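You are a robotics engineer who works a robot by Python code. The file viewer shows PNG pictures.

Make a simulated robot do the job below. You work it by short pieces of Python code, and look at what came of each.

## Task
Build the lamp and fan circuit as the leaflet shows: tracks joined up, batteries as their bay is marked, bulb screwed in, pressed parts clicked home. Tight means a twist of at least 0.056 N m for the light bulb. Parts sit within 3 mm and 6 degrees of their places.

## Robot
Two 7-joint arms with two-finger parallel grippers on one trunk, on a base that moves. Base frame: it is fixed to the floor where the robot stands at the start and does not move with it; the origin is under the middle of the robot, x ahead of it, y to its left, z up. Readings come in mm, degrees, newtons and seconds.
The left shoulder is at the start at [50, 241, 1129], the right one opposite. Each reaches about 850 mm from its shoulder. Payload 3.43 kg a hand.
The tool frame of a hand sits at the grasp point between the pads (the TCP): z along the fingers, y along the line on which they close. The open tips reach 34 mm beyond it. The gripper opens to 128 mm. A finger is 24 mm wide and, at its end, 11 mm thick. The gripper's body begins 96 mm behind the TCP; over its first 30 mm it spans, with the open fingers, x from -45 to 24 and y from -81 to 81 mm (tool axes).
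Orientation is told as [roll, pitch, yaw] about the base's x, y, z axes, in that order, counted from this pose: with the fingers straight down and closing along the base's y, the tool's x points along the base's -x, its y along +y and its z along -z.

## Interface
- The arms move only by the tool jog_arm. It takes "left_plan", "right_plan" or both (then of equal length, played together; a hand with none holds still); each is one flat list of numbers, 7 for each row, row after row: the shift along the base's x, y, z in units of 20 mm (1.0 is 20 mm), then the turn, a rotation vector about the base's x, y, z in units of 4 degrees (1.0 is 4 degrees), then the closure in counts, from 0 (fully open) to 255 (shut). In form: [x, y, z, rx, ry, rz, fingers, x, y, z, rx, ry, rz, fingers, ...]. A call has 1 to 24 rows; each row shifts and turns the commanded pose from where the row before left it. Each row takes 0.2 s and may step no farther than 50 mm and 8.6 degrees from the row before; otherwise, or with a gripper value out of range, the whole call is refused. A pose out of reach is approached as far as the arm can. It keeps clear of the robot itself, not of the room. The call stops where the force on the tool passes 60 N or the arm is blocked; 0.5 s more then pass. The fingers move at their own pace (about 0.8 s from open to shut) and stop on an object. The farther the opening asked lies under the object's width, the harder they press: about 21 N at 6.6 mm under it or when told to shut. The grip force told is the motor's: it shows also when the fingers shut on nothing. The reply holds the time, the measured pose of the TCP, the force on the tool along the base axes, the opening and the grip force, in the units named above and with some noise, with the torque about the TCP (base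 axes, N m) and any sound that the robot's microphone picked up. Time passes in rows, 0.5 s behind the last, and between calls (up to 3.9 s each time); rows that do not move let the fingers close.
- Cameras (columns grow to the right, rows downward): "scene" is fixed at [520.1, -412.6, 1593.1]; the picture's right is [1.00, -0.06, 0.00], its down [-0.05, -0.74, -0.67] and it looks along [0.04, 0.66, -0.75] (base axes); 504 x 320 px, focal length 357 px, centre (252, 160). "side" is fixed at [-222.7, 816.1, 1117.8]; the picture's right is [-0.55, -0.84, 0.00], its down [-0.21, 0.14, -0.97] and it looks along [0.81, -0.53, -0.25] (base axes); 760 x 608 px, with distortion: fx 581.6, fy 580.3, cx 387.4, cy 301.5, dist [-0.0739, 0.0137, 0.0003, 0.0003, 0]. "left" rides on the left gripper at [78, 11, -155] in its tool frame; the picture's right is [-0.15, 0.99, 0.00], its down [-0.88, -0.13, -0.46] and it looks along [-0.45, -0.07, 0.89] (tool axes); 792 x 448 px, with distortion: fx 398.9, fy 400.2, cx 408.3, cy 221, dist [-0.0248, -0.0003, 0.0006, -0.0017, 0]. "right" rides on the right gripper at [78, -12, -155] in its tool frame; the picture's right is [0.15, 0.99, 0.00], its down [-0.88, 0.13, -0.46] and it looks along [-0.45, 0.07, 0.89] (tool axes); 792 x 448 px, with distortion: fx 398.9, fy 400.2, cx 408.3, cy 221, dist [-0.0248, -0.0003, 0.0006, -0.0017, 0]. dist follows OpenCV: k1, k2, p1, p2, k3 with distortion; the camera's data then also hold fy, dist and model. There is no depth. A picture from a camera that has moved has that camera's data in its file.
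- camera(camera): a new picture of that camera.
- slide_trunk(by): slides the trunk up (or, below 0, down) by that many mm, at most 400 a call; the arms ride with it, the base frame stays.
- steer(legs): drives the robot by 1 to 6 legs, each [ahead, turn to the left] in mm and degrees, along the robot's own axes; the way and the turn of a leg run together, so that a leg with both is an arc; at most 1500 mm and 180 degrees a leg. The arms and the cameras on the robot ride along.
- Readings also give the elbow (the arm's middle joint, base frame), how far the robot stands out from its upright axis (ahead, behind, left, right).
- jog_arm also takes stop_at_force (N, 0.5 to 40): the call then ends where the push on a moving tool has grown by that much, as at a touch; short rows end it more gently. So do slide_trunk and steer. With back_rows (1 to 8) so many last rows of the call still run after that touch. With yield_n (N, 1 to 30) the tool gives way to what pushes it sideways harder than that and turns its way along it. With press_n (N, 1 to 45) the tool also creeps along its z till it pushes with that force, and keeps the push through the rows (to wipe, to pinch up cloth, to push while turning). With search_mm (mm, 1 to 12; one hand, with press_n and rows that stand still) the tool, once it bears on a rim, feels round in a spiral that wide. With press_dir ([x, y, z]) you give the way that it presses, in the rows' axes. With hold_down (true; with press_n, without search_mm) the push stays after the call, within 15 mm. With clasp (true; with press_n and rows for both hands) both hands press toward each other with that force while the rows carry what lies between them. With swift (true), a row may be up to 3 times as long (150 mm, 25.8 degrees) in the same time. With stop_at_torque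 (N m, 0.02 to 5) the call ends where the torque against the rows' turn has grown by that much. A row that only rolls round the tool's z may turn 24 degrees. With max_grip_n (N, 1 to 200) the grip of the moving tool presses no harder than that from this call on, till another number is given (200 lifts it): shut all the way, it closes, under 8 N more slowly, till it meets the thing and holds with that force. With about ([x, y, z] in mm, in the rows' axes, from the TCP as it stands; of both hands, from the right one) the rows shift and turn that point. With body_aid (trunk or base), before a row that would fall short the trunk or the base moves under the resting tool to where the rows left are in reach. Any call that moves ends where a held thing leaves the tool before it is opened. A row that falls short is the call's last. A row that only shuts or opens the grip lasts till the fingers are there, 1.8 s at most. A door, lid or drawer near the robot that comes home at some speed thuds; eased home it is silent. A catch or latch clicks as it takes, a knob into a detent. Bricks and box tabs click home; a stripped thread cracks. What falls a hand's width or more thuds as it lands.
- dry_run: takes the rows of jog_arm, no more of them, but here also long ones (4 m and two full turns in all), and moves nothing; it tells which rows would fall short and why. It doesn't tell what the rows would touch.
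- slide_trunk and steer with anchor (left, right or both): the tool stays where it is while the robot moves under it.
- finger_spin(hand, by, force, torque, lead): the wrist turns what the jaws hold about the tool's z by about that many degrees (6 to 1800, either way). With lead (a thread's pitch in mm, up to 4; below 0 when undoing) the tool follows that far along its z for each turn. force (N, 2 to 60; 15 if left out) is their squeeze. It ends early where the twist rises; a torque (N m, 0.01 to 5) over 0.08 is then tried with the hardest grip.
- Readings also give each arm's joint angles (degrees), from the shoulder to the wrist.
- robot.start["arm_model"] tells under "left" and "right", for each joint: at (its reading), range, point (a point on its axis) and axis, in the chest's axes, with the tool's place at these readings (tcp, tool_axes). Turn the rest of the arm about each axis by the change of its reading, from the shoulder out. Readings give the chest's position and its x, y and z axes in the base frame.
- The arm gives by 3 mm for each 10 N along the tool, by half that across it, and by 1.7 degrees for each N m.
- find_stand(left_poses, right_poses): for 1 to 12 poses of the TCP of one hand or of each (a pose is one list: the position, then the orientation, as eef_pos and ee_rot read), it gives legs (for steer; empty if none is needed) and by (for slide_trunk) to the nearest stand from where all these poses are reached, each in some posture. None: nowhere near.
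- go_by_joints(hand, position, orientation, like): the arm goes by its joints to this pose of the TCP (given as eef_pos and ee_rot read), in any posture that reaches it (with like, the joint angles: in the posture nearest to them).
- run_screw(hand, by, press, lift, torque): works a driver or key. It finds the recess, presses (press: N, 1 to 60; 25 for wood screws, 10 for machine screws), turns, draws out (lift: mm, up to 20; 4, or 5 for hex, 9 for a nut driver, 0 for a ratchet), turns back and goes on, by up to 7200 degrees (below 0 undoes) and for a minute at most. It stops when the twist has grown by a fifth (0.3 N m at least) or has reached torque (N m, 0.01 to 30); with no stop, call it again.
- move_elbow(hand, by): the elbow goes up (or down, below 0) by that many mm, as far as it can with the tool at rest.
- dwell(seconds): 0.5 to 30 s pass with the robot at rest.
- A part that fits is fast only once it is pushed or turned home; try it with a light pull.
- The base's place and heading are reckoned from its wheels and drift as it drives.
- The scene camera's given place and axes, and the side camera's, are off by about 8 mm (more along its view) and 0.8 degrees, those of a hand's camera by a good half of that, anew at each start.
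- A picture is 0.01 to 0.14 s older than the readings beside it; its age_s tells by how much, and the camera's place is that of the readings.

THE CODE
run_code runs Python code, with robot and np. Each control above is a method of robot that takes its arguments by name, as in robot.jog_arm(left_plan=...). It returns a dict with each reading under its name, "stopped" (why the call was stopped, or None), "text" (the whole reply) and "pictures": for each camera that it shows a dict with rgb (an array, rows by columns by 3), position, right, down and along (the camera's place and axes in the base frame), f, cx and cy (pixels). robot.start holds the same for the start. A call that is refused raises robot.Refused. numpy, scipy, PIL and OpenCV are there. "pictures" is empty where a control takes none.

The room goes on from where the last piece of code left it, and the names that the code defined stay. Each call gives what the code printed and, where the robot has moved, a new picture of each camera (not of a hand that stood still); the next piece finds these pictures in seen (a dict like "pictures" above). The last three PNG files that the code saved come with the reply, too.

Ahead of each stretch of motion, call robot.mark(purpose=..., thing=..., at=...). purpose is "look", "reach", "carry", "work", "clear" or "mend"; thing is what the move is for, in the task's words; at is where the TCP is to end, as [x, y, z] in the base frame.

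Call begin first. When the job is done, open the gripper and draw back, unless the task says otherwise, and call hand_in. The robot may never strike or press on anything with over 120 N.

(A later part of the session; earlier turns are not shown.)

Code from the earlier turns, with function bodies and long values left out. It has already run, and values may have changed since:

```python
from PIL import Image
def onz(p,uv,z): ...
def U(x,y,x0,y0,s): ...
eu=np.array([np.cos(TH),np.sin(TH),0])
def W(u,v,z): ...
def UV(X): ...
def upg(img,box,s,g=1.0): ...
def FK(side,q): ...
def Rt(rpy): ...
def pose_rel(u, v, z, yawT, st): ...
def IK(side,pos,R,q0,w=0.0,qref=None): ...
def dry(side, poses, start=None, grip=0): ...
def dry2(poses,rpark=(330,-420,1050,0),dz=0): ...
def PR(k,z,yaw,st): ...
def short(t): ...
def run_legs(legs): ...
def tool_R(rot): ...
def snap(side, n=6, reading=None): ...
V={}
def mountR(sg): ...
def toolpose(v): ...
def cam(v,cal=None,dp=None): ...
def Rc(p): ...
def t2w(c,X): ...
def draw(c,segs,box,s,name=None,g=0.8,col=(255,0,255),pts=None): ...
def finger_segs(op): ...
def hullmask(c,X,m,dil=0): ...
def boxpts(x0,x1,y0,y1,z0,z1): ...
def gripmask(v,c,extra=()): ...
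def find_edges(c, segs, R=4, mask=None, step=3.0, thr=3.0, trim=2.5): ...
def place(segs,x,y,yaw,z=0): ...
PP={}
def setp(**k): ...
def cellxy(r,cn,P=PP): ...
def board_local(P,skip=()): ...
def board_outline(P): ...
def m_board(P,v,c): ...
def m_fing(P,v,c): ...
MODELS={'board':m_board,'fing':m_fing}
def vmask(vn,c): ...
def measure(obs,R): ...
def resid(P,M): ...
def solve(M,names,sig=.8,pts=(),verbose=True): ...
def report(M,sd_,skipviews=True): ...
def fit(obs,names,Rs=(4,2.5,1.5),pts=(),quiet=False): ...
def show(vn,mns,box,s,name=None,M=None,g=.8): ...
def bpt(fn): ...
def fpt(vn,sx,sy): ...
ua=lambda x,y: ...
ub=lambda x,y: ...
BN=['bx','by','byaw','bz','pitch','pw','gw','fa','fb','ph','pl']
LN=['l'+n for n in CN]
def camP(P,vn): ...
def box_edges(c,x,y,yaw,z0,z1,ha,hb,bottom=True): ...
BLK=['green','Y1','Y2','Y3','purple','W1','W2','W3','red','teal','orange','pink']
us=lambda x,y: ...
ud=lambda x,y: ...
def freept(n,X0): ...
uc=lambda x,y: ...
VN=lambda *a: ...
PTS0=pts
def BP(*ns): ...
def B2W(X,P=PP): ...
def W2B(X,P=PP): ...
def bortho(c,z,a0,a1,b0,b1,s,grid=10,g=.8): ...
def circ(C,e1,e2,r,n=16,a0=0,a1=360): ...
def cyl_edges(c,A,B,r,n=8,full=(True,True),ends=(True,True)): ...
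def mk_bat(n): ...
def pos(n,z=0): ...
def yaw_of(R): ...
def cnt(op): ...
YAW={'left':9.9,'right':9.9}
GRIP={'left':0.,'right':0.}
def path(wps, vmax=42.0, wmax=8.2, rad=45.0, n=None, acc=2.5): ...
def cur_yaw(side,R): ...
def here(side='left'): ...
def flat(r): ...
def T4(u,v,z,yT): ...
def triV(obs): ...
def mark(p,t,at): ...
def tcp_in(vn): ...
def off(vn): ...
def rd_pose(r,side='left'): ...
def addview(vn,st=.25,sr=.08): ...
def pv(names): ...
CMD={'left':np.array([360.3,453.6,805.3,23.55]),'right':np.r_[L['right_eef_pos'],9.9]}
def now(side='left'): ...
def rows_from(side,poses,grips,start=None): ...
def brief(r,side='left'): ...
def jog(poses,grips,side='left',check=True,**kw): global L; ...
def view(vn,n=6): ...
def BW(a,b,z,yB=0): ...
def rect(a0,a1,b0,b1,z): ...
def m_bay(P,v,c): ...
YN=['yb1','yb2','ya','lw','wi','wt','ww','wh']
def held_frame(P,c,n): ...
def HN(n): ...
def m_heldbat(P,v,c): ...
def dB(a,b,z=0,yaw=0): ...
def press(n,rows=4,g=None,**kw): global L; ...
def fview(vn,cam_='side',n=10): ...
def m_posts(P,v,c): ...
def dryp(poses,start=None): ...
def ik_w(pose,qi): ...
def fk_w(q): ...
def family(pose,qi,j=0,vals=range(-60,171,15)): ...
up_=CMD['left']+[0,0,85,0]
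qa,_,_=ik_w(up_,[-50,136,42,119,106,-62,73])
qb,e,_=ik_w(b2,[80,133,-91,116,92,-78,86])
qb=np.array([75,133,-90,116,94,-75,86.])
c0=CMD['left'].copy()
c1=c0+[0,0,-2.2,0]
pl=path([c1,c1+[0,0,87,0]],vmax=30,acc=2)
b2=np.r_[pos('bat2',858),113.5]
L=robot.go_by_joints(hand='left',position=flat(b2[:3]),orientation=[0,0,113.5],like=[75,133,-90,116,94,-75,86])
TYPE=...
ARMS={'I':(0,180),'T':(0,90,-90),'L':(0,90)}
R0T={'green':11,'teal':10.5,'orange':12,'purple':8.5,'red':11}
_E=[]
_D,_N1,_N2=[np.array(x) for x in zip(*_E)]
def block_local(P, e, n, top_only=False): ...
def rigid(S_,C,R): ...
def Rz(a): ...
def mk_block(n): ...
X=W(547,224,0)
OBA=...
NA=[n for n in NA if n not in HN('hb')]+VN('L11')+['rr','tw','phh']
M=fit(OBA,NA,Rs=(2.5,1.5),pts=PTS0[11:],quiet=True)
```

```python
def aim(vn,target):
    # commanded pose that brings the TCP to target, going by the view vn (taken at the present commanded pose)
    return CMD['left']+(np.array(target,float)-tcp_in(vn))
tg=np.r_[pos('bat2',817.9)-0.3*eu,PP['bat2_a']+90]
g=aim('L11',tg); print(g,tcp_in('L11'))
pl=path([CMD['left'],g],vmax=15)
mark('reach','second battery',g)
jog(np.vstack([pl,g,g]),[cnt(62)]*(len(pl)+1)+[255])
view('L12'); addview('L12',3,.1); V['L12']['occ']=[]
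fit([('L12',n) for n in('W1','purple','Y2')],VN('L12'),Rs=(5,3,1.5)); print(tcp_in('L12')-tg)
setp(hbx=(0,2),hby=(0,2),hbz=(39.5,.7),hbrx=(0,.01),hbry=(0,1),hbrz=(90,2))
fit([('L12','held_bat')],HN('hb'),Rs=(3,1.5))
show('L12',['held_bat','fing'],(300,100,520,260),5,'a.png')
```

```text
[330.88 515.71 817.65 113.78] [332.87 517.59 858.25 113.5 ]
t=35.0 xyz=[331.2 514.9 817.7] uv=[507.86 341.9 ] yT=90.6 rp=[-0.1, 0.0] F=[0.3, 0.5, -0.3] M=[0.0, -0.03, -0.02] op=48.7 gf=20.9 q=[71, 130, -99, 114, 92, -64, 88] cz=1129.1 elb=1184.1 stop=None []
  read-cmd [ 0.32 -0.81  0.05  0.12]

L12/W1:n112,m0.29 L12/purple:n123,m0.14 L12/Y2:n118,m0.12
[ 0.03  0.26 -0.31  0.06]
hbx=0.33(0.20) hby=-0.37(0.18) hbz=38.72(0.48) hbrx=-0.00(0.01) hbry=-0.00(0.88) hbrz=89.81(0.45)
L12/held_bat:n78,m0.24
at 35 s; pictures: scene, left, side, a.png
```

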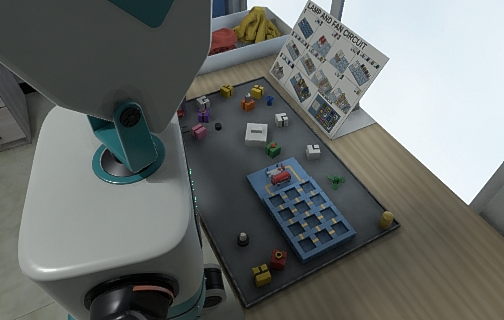

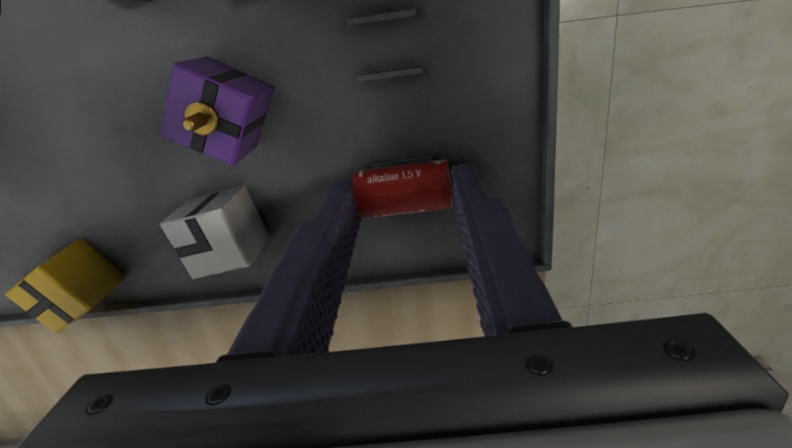

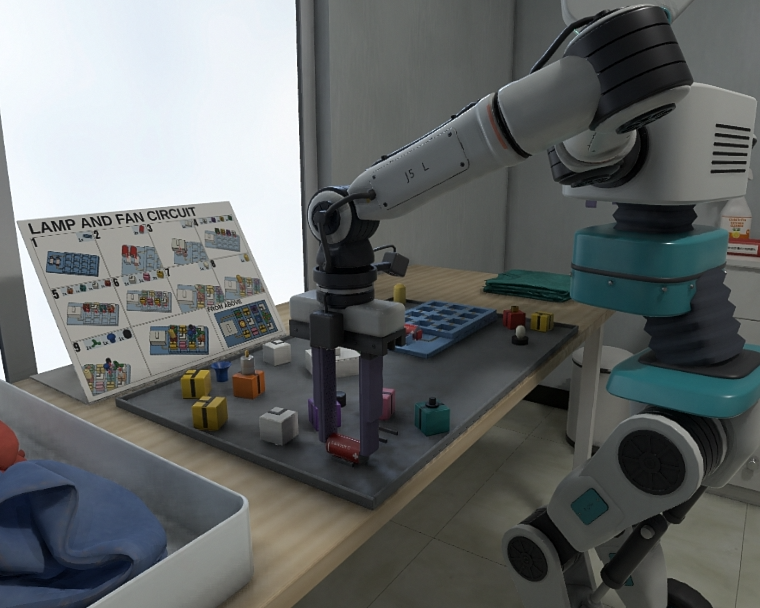

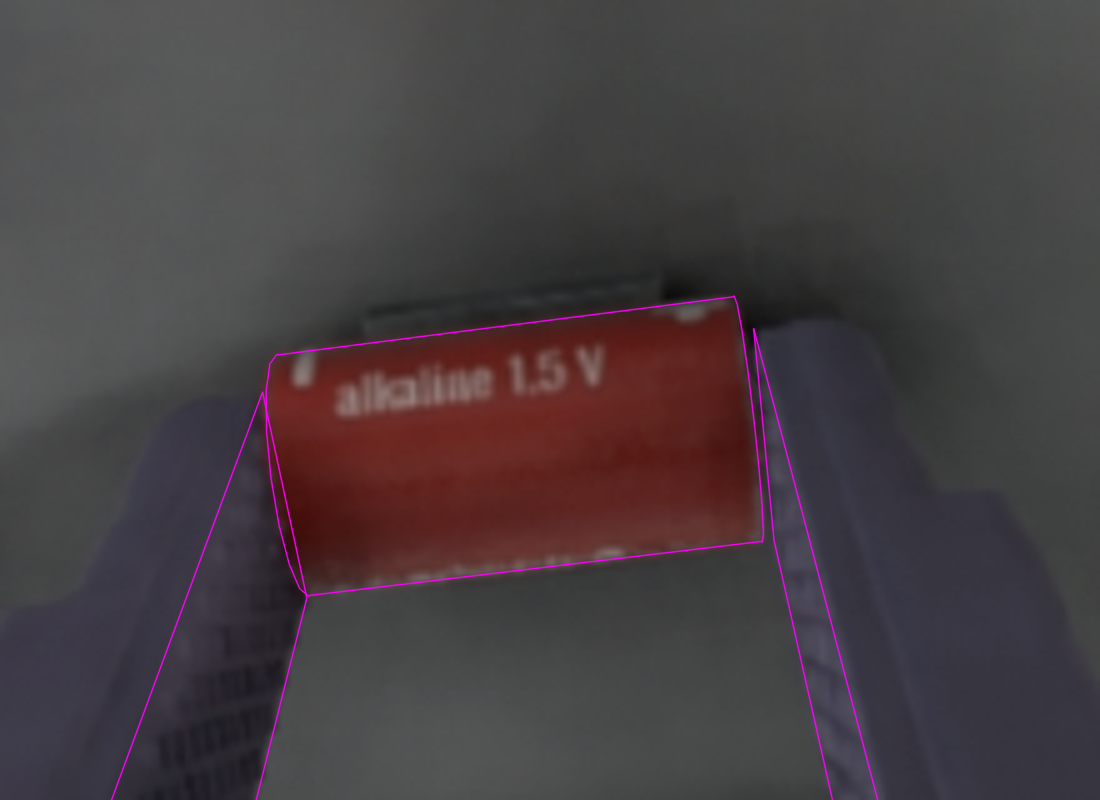

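```python
def travel(goal,zsafe,vias=(),grips=None,zturn=25,rad=60,maxrows=24,pre=(),**kw):
    c0=CMD['left'].copy() if not len(pre) else np.array(pre[-1][0]); goal=np.array(goal,float)
    mids=[np.r_[c0[:2],zsafe]]+[np.r_[v[:2],v[2] if len(v)>2 else zsafe] for v in vias]+[np.r_[goal[:2],max(zsafe,goal[2]+1)]]
    d=np.r_[0,np.cumsum([np.linalg.norm(a-b) for a,b in zip(mids[:-1],mids[1:])])]
    w=[c0]+[np.r_[m,c0[3]+(goal[3]-c0[3])*t/d[-1]] for m,t in zip(mids,d)]+[goal]
    rads=[(zsafe-c0[2])*.45]+[100]*len(vias)+[max(mids[-1][2]-goal[2],1)*.5]
    for wm in(8.2,9.5,11,12.5,14):
        pl=path(w,wmax=wm,rad=rads)
        if len(pl)+len(pre)<=maxrows: break
    g=GRIP['left'] if grips is None else grips
    gs=[g(p,i) for i,p in enumerate(pl)] if callable(g) else [g]*len(pl)
    if wm>8.3: kw['swift']=True
    if len(pre): pl=np.vstack([[p for p,_ in pre],pl]); gs=[x for _,x in pre]+gs
    print('rows',len(pl),'swift' if wm>8.3 else '')
    return jog(pl,gs,**kw)
h=BW(0,172.8,851.5,-90)
mark('carry','second battery',h)
travel(h,892,vias=[W(630,170,892)])
view('L13'); addview('L13',3,.1); V['L13']['occ']=[t2w(camP(PP,'L13'),boxpts(-14,14,-26,26,25,53))]
fit([('L13','board')],VN('L13'),Rs=(6,3,1.5)); pv(VN('L13'))
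fit([('L13','held_bat')],HN('hb'),Rs=(3,1.5))
print(W2B(held_frame(PP,camP(PP,'L13'),'hb')[0]),W2B(tcp_in('L13')[:3]),tcp_in('L13')[3])
show('L13',['held_bat','bay','posts','board'],(230,40,600,330),4,'a.png')
```

```text
rows 23 swift
t=37.2 xyz=[425.1 456.  889.4] uv=[570.8  250.67] yT=42.5 rp=[0.4, -0.1] F=[0.4, -0.2, 0.1] M=[0.02, 0.03, 0.01] op=0.0 gf=16.6 q=[70, 121, -78, 126, 95, -79, 61] cz=1128.4 elb=1179.1 stop=stopped in row 9 (left hand): the held thing left the tool; the commanded pose is now the measured one ['stopped in row 9 (left hand): the held thing left the tool; the commanded pose is now the measured one']
  read-cmd [-213.37  215.84   37.9   132.51]


L13tx=0.00 L13ty=0.00 L13tz=0.00 L13rx=0.00 L13ry=0.00 L13rz=0.00
hbx=0.23(0.37) hby=-0.28(0.33) hbz=39.53(0.69) hbrx=0.00(0.01) hbry=-0.14(0.98) hbrz=88.61(0.77)
L13/held_bat:n9,m0.48
[[-110.75  455.31   60.87]] [[-110.63  455.42  100.41]] 65.8
at 37 s; pictures: scene, left, side, a.png
```

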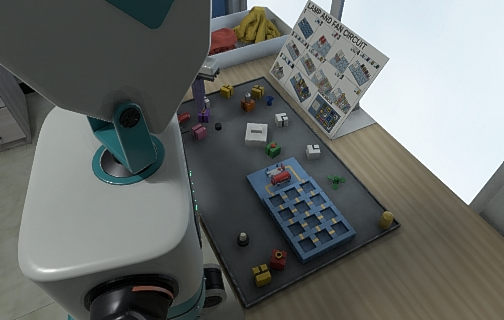

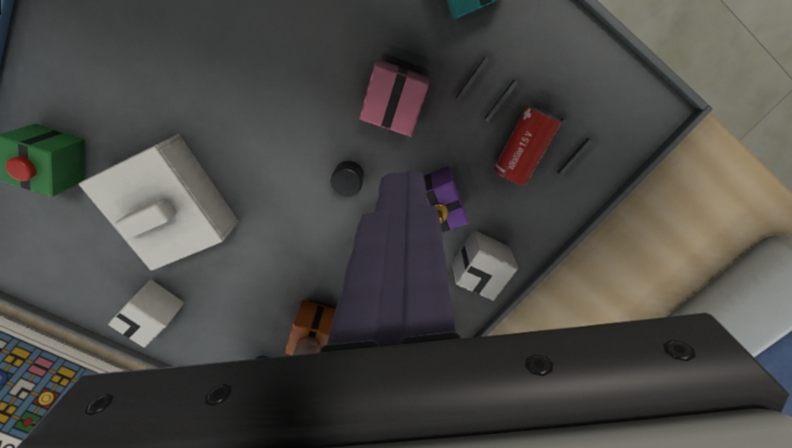

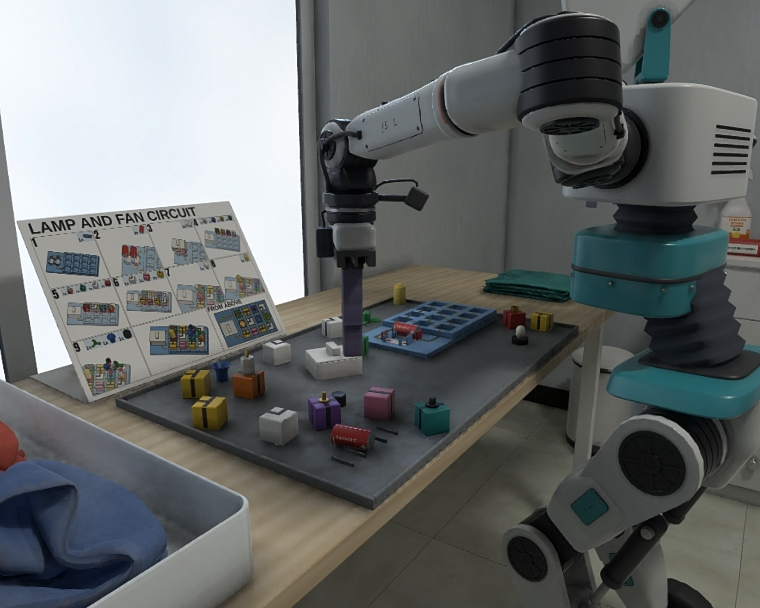

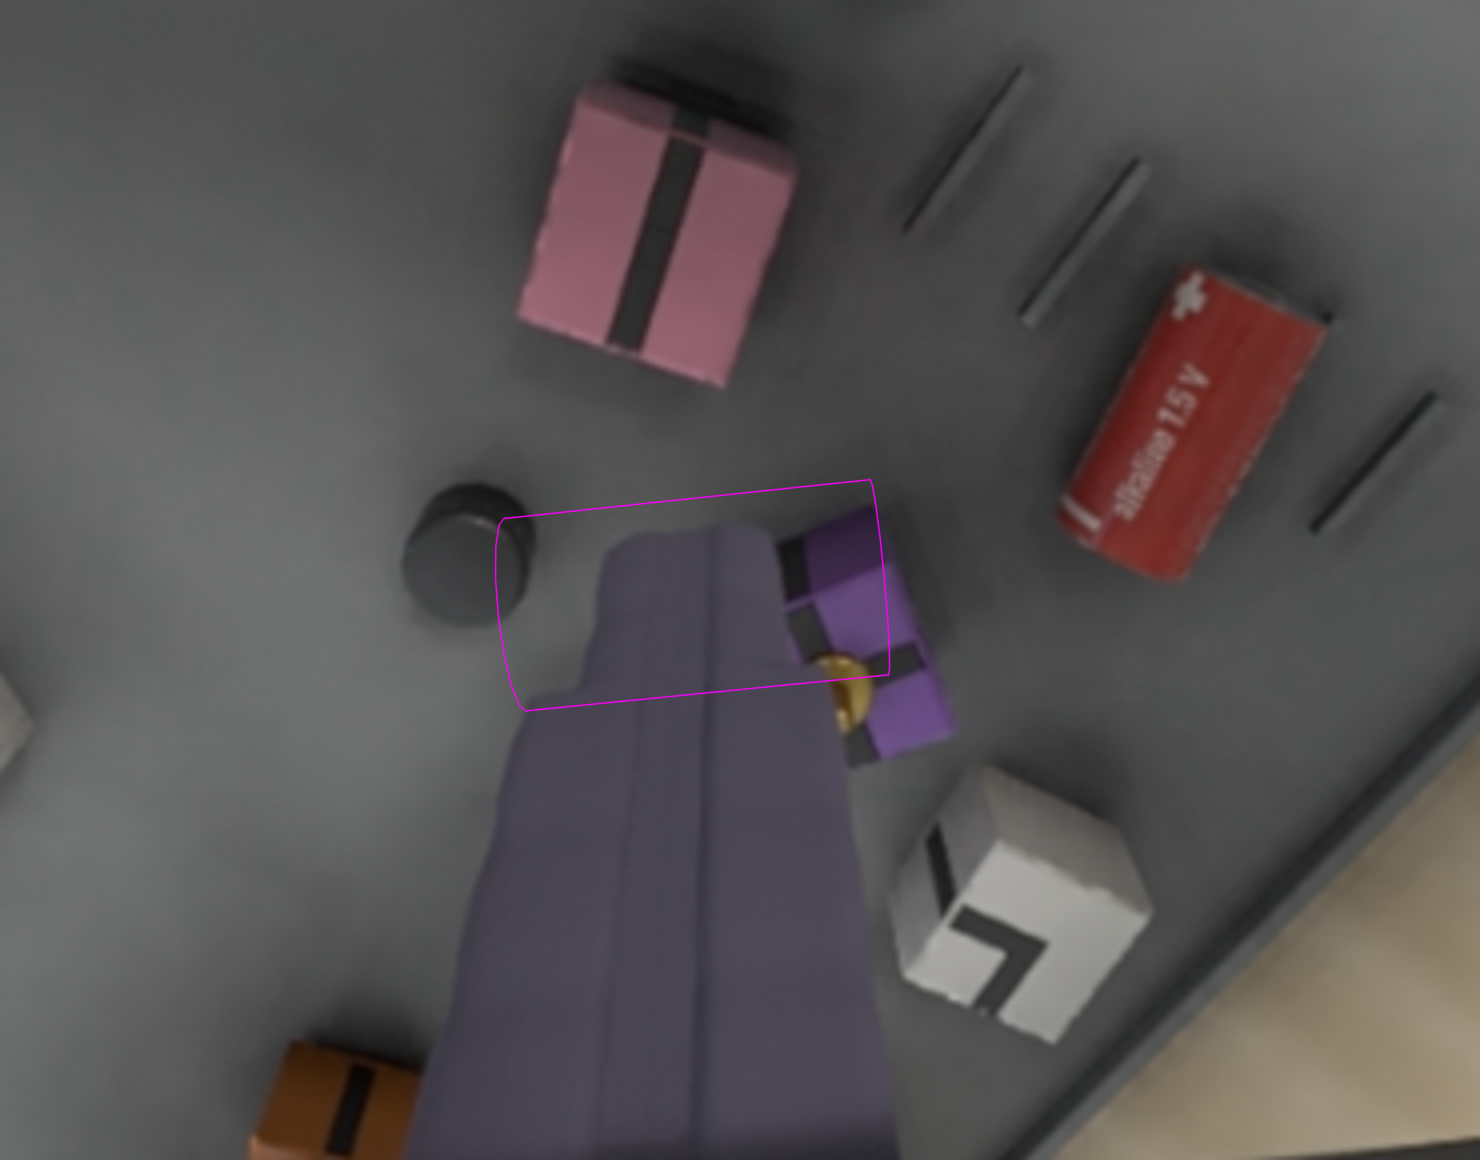

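```python
CMD['left']=np.r_[L['left_eef_pos'],L['left_ee_rot'][2]]; YAW['left']=65.8
V['L13']['occ']=[]; addview('L13',3,.1)
X=onz(camP(PP,'L13'),U(660,245,230,40,4),799.4); setp(pink_x=(X[0],10),pink_y=(X[1],10))
fit([('L13',n) for n in('W1','purple','W2','green')],VN('L13'),Rs=(5,3,1.5))
fit([('L13','pink')],BP('pink'),Rs=(5,3,1.5))
fview('S13')
def m_b2(P,v,c):
    a=np.radians(P['b2_a']);t=np.radians(P['b2_t']); d=np.array([np.cos(a)*np.cos(t),np.sin(a)*np.cos(t),np.sin(t)]); C=np.array([P['b2_x'],P['b2_y'],P['b2_z']])
    return cyl_edges(c,C-d*P['bl']/2,C+d*P['bl']/2,P['br'],n=6)
m_b2.trim=1; MODELS['b2']=m_b2
c=camP(PP,'L13'); A=onz(c,U(1260,290,230,40,4),781);B=onz(c,U(1122,545,230,40,4),781); print(UV(A),UV(B))
C=(A+B)/2; setp(b2_x=(C[0],4),b2_y=(C[1],4),b2_z=(781,3),b2_a=(np.degrees(np.arctan2(*(B-A)[1::-1])),4),b2_t=(0,5))
fit([('L13','b2'),('S13','b2')],BP('b2')+['b2_z','b2_t'],Rs=(4,3,2,1.5)); print(UV(pos('b2')),PP['b2_a']-23.3)
Image.fromarray(np.hstack([show('L13',['b2'],(470,70,600,200),6),show('S13',['b2'],(320,410,398,488),10)])).save('a.png')
upg(V['L13']['rgb'],(0,310,130,448),8,.7).rotate(-150,expand=True).save('b.png')
```

```text
L13/W1:n57,m0.18 L13/purple:n29,m0.43 L13/W2:n68,m0.11 L13/green:n66,m0.37
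pink_x=412.07(0.10) pink_y=421.64(0.09) pink_a=39.14(0.37)
L13/pink:n86,m0.14
[496.93 311.96 781.  ] [544.   322.53 781.  ]
b2_x=352.87(0.14) b2_y=498.42(0.16) b2_a=34.17(0.51) b2_z=778.57(0.26) b2_t=1.59(0.74)
L13/b2:n68,m0.50 S13/b2:n36,m0.30
[521.24 318.2    0.  ] 10.873270364862893
at 37 s; pictures: a.png, b.png
```

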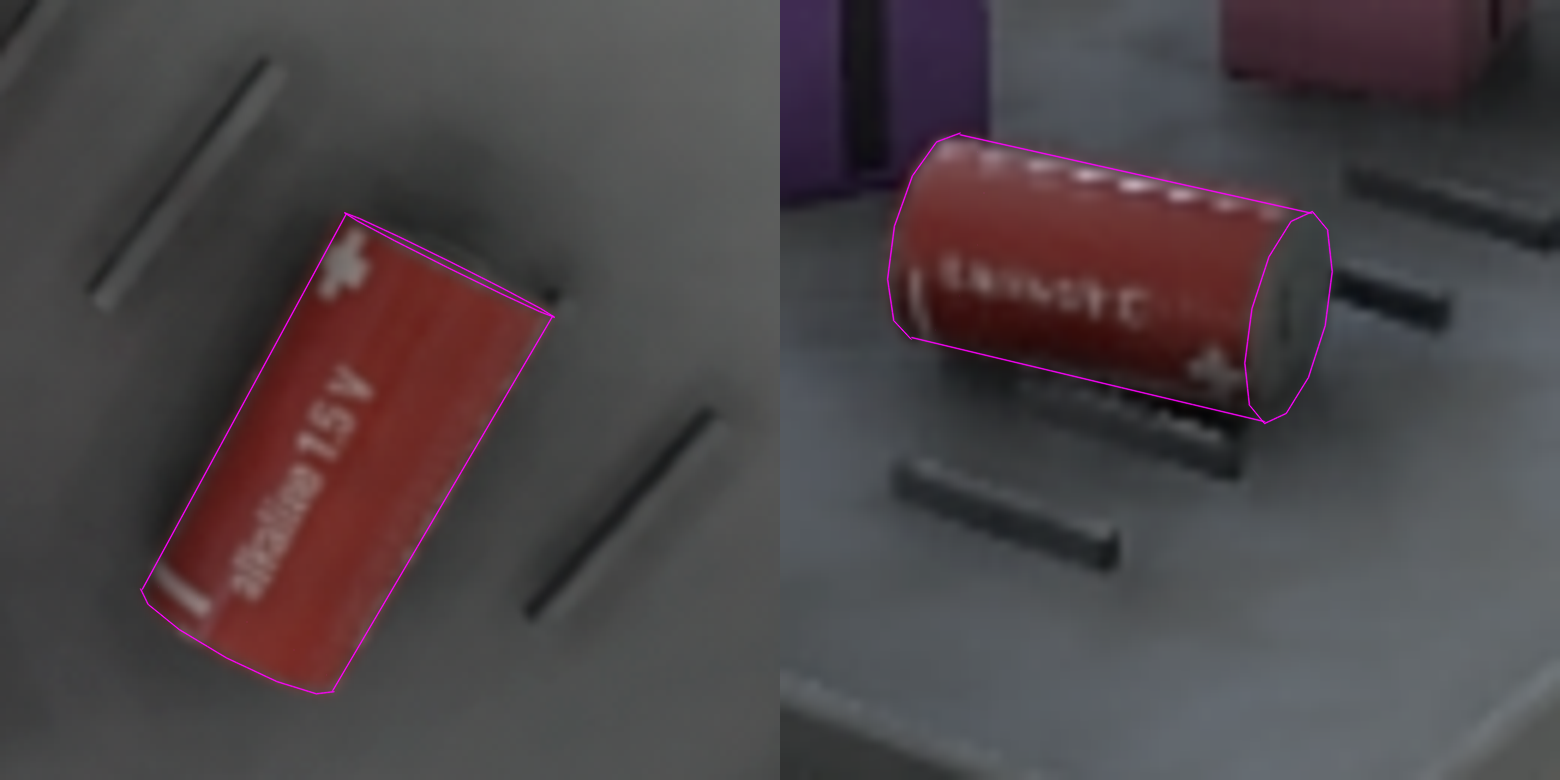

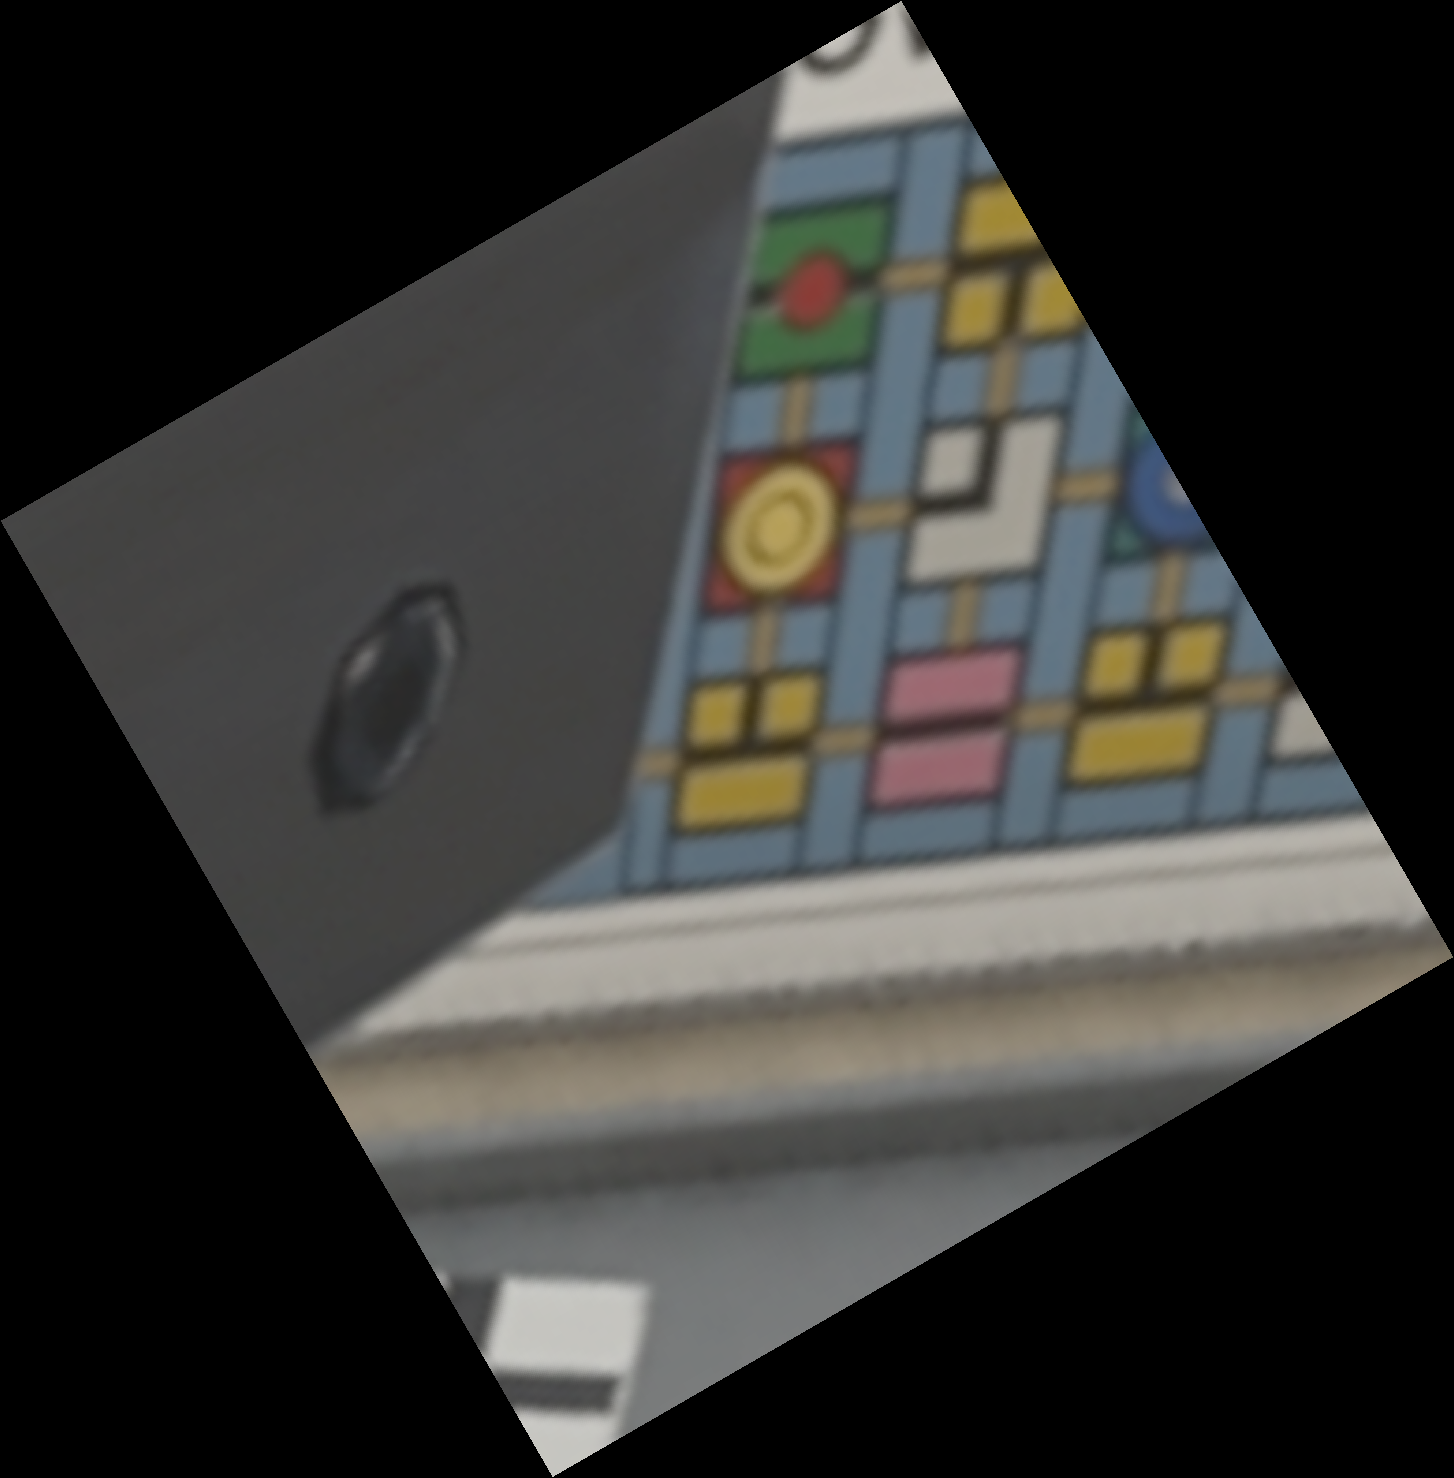

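```python
a=np.radians(PP['b2_a']); tg=np.r_[pos('b2',809.6)-0.5*np.array([np.cos(a),np.sin(a),0]),PP['b2_a']]
print(off('L13'))
g=tg-np.r_[off('L13')[:2],0,0]
pl=path([CMD['left'],g+[0,0,55,0],g],vmax=24,rad=25)
mark('mend','second battery (pick it up again)',g)
jog(np.vstack([pl,g,g]),[cnt(42)]*(len(pl)+1)+[255])
view('L14'); addview('L14',3,.1)
setp(hbx=(0,2),hby=(0,1),hbz=(31.2,.5),hbrx=(0,.01),hbry=(0,1),hbrz=(0,1))
fit([('L14','held_bat')],HN('hb'),Rs=(4,3,1.5))
show('L14',['held_bat'],(330,120,480,270),4,'a.png')
```

```text
[-0.11 -0.98  3.31 -0.07]
t=39.8 xyz=[352.4 498.4 809.5] uv=[520.8  318.36] yT=10.9 rp=[0.2, 0.1] F=[-0.7, 0.6, -0.1] M=[0.03, 0.0, -0.01] op=24.6 gf=20.6 q=[72, 127, -99, 118, 88, -64, 15] cz=1128.1 elb=1177.1 stop=None []
  read-cmd [-0.17 -0.72 -0.1   0.03]
hbx=0.31(0.20) hby=-0.15(0.08) hbz=31.52(0.40) hbrx=0.00(0.01) hbry=1.07(0.45) hbrz=-0.19(0.28)
L14/held_bat:n87,m0.36
at 40 s; pictures: scene, left, side, a.png
```

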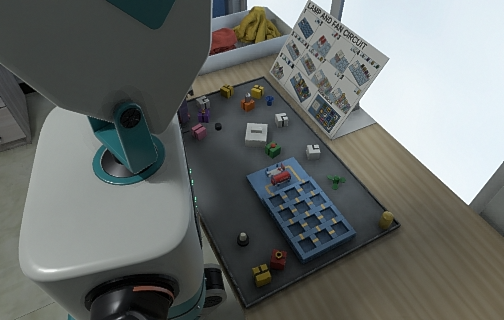

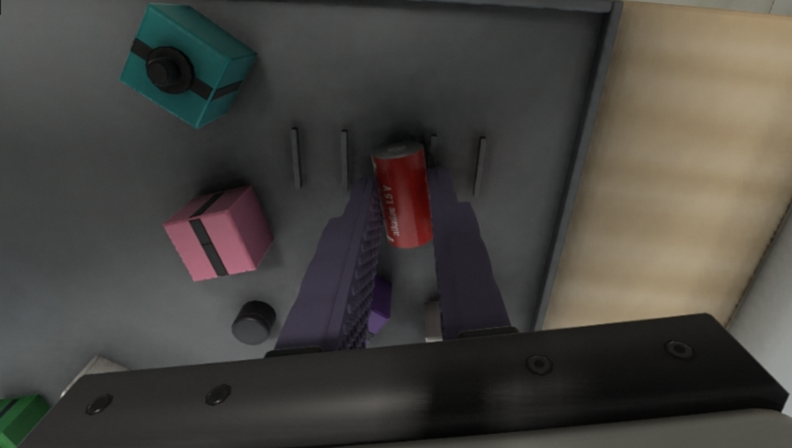

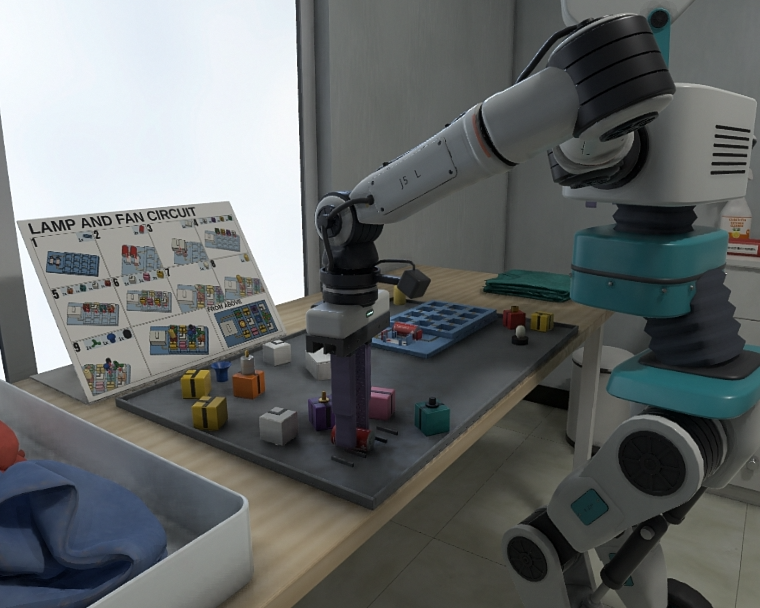

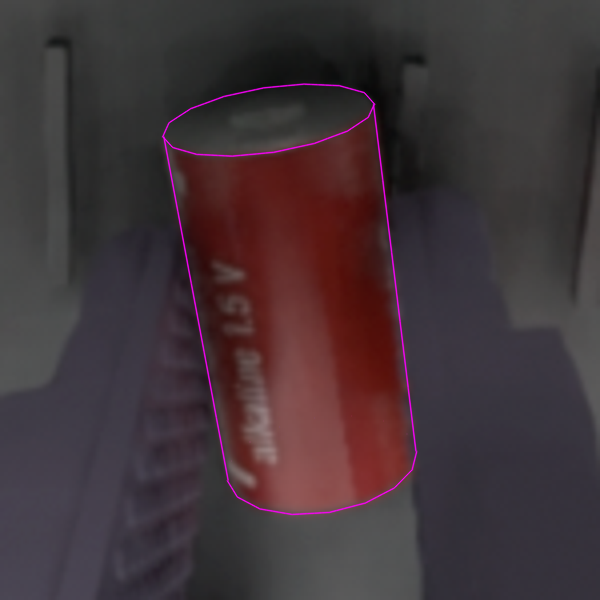

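```python
def travel(goal,zsafe,vias=(),grips=None,pre=(),start=None,**kw):
    c0=np.array(start) if start is not None else (CMD['left'].copy() if not len(pre) else np.array(pre[-1][0])); goal=np.array(goal,float)
    mids=[np.r_[c0[:2],max(zsafe,c0[2]+1)]]+[np.r_[v[:2],v[2] if len(v)>2 else zsafe] for v in vias]+[np.r_[goal[:2],max(zsafe,goal[2]+1)]]
    d=np.r_[0,np.cumsum([np.linalg.norm(a-b) for a,b in zip(mids[:-1],mids[1:])])]
    w=[c0]+[np.r_[m,c0[3]+(goal[3]-c0[3])*t/d[-1]] for m,t in zip(mids,d)]+[goal]
    rads=[(mids[0][2]-c0[2])*.45]+[100]*len(vias)+[max(mids[-1][2]-goal[2],1)*.5]
    pl=path(w,rad=rads,wmax=8.5,acc=2.2)
    chunks=[pl]
    if len(pl)+len(pre)>24:
        k=(len(pl)+len(pre))//2-len(pre); a=np.vstack([c0,pl[:k]]); b=pl[k-1:]
        chunks=[path(a,rad=1,wmax=8.5,acc=1.8),path(b,rad=1,wmax=8.5,acc=1.8)]
    g=GRIP['left'] if grips is None else grips
    allp=np.vstack(([np.array([p for p,_ in pre])] if len(pre) else [])+chunks)
    t=dryp(allp if len(allp)<=24 else np.vstack([allp[1:-1:2],allp[-1]]))
    if t!='ok': raise RuntimeError(t)
    for j,pl in enumerate(chunks):
        gs=[g(p) for p in pl] if callable(g) else [g]*len(pl)
        if len(pre) and j==0: pl=np.vstack([[p for p,_ in pre],pl]); gs=[x for _,x in pre]+gs
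        r=jog(pl,gs,check=False,**kw)
        if r['stopped']: raise RuntimeError('stopped')
    return r
h=BW(0,172.8,843.5,-180)
mark('carry','second battery',h)
travel(h,885,vias=[W(630,170,885)])
view('L15'); addview('L15',3,.1); V['L15']['occ']=[t2w(camP(PP,'L15'),boxpts(-26,26,-14,14,17,45))]
fit([('L15','board')],VN('L15'),Rs=(6,3,1.5)); pv(VN('L15'))
fit([('L15','held_bat')],HN('hb'),Rs=(3,1.5))
print(W2B(held_frame(PP,camP(PP,'L15'),'hb')[0]),W2B(tcp_in('L15')[:3]),tcp_in('L15')[3])
show('L15',['held_bat','bay','posts','board'],(280,40,650,330),3.5,'a.png')
```

```text
t=43.1 xyz=[510.1 393.  885.3] uv=[623.95 159.18] yT=-81.7 rp=[0.3, 0.0] F=[-0.4, 0.1, -0.6] M=[-0.03, -0.02, -0.02] op=24.6 gf=21.0 q=[70, 103, -74, 128, 91, -84, -42] cz=1128.0 elb=1149.9 stop=None []
  read-cmd [-0.2  -0.98  0.3   0.37]
t=46.3 xyz=[638.4 239.4 845.7] uv=[681.03 -32.64] yT=-180.1 rp=[0.4, 0.2] F=[0.5, -0.7, -0.2] M=[0.02, 0.0, -0.01] op=24.6 gf=21.0 q=[70, 62, -76, 120, 80, -91, -110] cz=1127.9 elb=1079.6 stop=None []
  read-cmd [-0.07 -0.76  2.2  -0.09]

L15/board:n1084,m0.19
L15tx=1.12 L15ty=0.24 L15tz=-0.28 L15rx=-0.01 L15ry=0.08 L15rz=0.09
hbx=0.20(0.17) hby=0.02(0.09) hbz=31.95(0.39) hbrx=-0.00(0.01) hbry=1.39(0.39) hbrz=0.04(0.27)
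L15/held_bat:n89,m0.36
[[  1.03 171.68  24.48]] [[  0.76 171.91  56.43]] -156.70801441488743
at 46 s; pictures: scene, left, side, a.png
```

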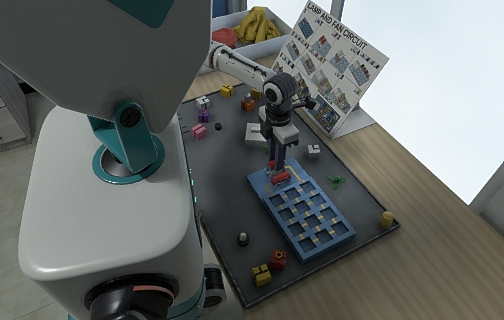

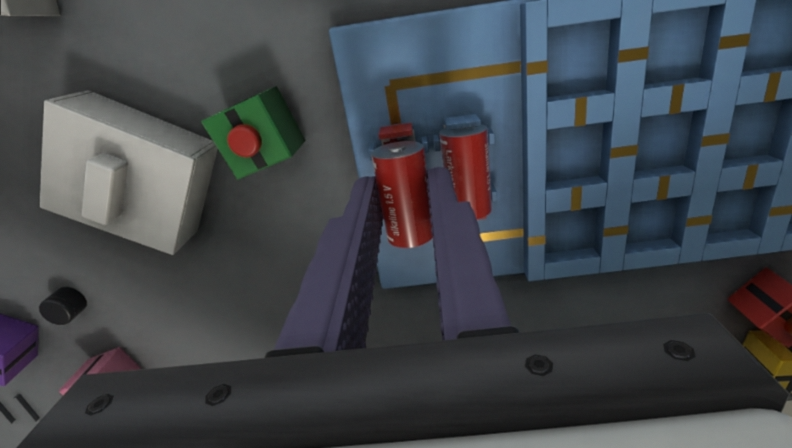

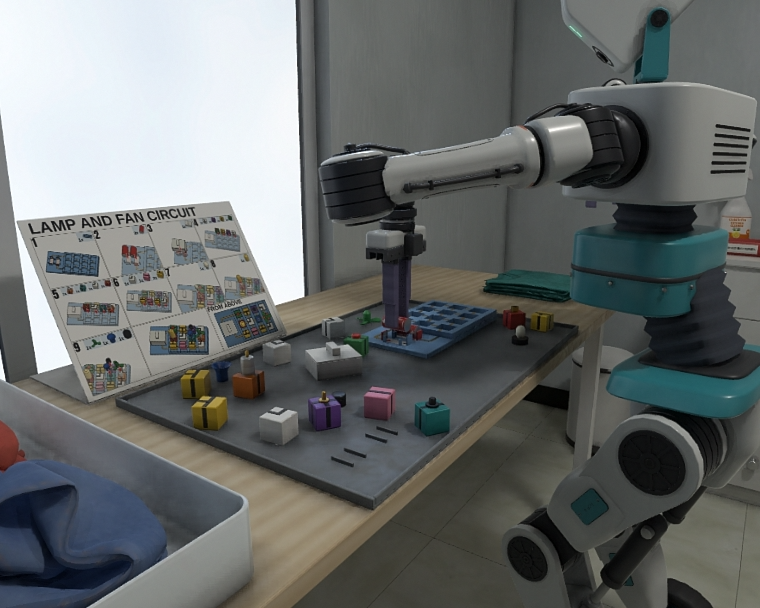

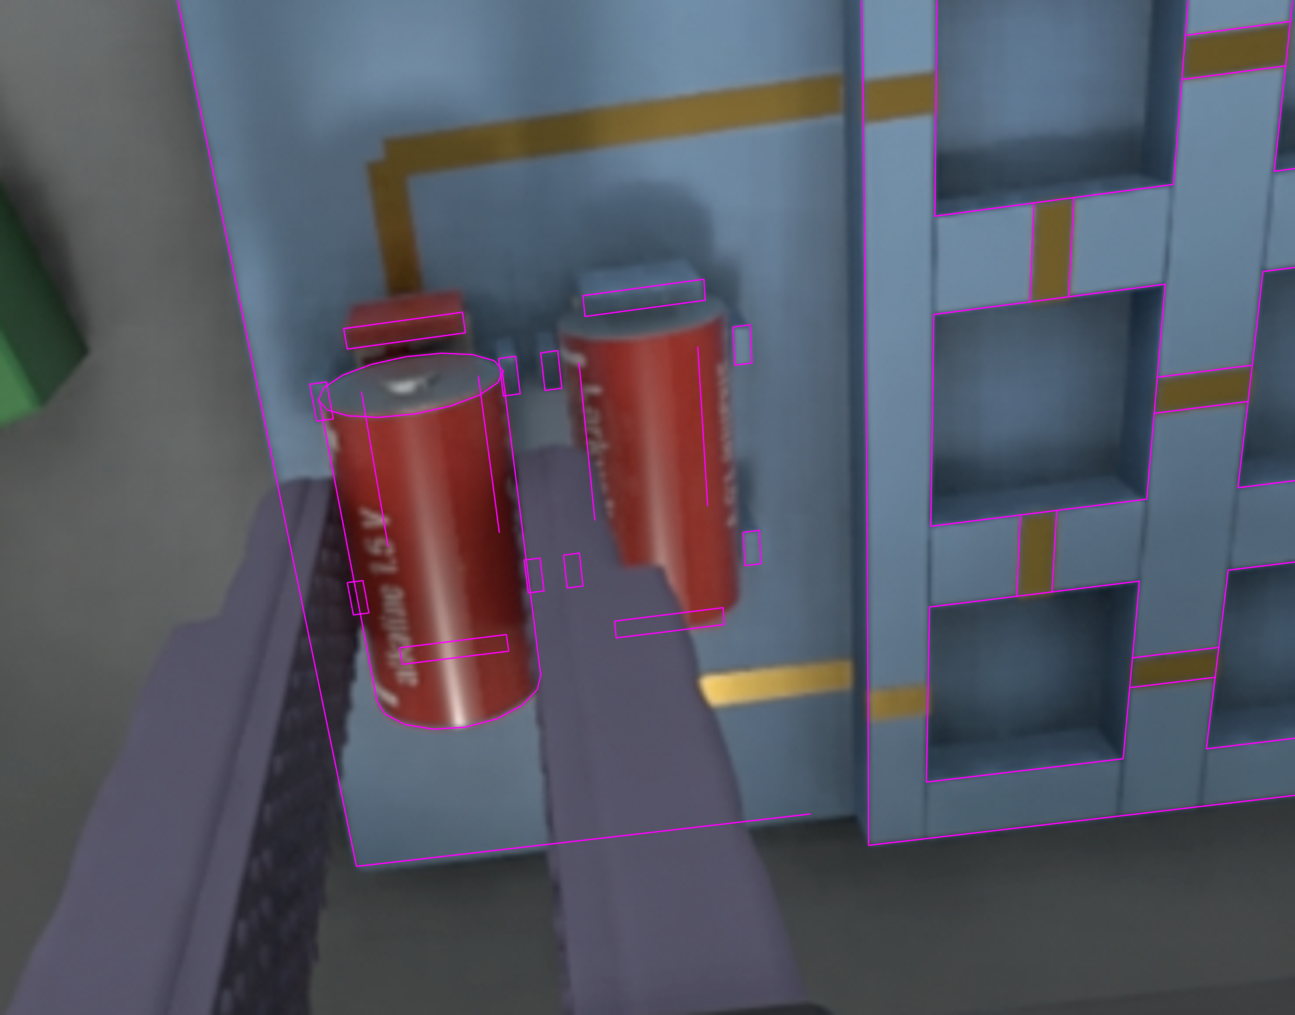

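```python
def est(vn): return here()+off(vn)
def estB(vn): e=est(vn); return np.r_[W2B(e[:3])[0][:2],e[2],e[3]-PP['byaw']]
tg=BW(-0.4-0.4,172.9,839.5,-180)
mark('carry','second battery (into the bay)',tg-[0,0,10,0])
g=tg-off('L15')-np.r_[(here()-CMD['left'])[:2]*.5,0,0]
jog([(CMD['left']+g)/2,g,g],255); print(estB('L15'))
d=tg-est('L15'); d[2:]=0; print(d)
c1=CMD['left']+d*(np.linalg.norm(d)>.25)
jog([c1]+[c1+[0,0,-z,0] for z in (2,4,6,8,9.5,10.2)],255,stop_at_force=4); print(estB('L15'))
```

```text
t=47.0 xyz=[637.2 240.5 841.5] uv=[680.36 -31.16] yT=-180.0 rp=[0.4, 0.2] F=[-0.1, -0.3, -0.6] M=[0.02, 0.02, -0.01] op=24.6 gf=20.6 q=[69, 62, -76, 120, 80, -91, -110] cz=1127.9 elb=1072.4 stop=None []
  read-cmd [0.59 0.42 1.72 0.1 ]
[   0.09  173.39  841.22 -179.9 ]
[-0.62 -0.8   0.    0.  ]
t=48.6 xyz=[636.1 239.3 832.7] uv=[678.88 -31.82] yT=-180.0 rp=[0.4, 0.2] F=[1.7, -0.1, 0.1] M=[0.02, -0.11, -0.03] op=24.6 gf=20.8 q=[68, 62, -76, 120, 78, -90, -109] cz=1127.9 elb=1071.9 stop=None []
  read-cmd [0.11 0.03 3.12 0.1 ]
[  -1.4   172.73  832.42 -179.9 ]
at 49 s; pictures: scene, left, side
```

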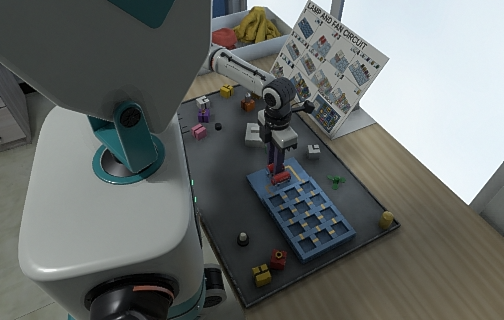

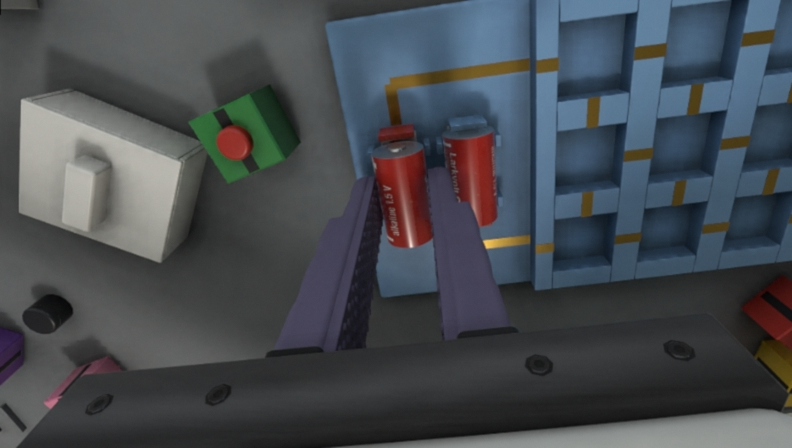

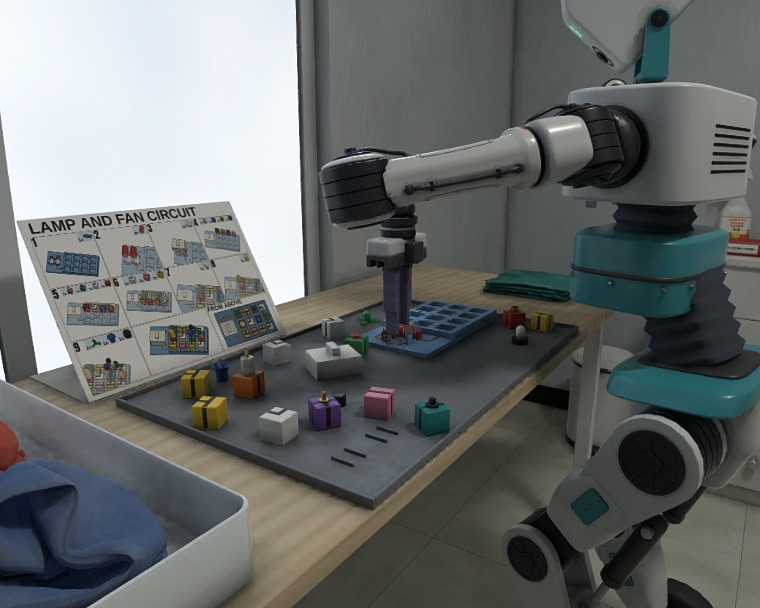

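```python
view('L16'); addview('L16',3,.1); V['L16']['occ']=[t2w(camP(PP,'L16'),boxpts(-26,26,-14,14,17,45))]
fit([('L16','board')],VN('L16'),Rs=(6,3,1.5),quiet=True); print(W2B(tcp_in('L16')[:3]))
def cover_local(P,e,bottom=True):
    class _C: pass
    c={'position':e}
    a=box_edges(c,0,0,0,-P['ch'],0,P['ca'],P['cb'],bottom); 
    b=np.array(rect(-P['ha'],P['ha'],-P['hw'],P['hw'],P['hh']),float)
    return np.vstack([a,b])
def m_cover(P,v,c):
    C=np.array([P['cover_x'],P['cover_y'],P['cover_z']]);R=Rz(P['cover_a'])
    return rigid(cover_local(P,R.T@(c['position']-C)),C,R)
MODELS['cover']=m_cover
X=W(703,124,0); setp(cover_x=(X[0],5),cover_y=(X[1],5),cover_z=(797.5,3),cover_a=(23.3-32,4),ca=(31.5,2),cb=(39,2),ch=(30,3),ha=(15,2),hw=(6,1),hh=(12,2))
CV=BP('cover')+['cover_z','ca','cb','ch','ha','hw','hh']
M=fit([(v,'cover') for v in('L1','L0','SD')],CV,Rs=(4,3,2),quiet=True)
M=fit([(v,'cover') for v in('L1','L0','SD','L5','L13','L15','L16')],CV,Rs=(4,3,2,1.5))
print(UV(pos('cover')),PP['cover_a']-23.3)
Image.fromarray(np.hstack([show('L15',['cover'],(30,80,230,265),4),show('L13',['cover'],(60,105,260,290),4)])).save('a.png')
```

```text
[[ -1.58 172.93  43.36]]
cover_x=596.98(0.03) cover_y=394.26(0.04) cover_a=-9.19(0.05) cover_z=797.31(0.05) ca=32.76(0.03) cb=38.06(0.03) ch=31.18(0.10) ha=17.52(0.10) hw=6.32(0.05) hh=13.58(0.08)
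L1/cover:n134,m0.15 L0/cover:n67,m0.46 SD/cover:n60,m0.47 L5/cover:n193,m0.53 L13/cover:n202,m0.20 L15/cover:n303,m0.10 L16/cover:n322,m0.11
[704.24 125.97   0.  ] -32.49079042094979
at 49 s; pictures: a.png
```

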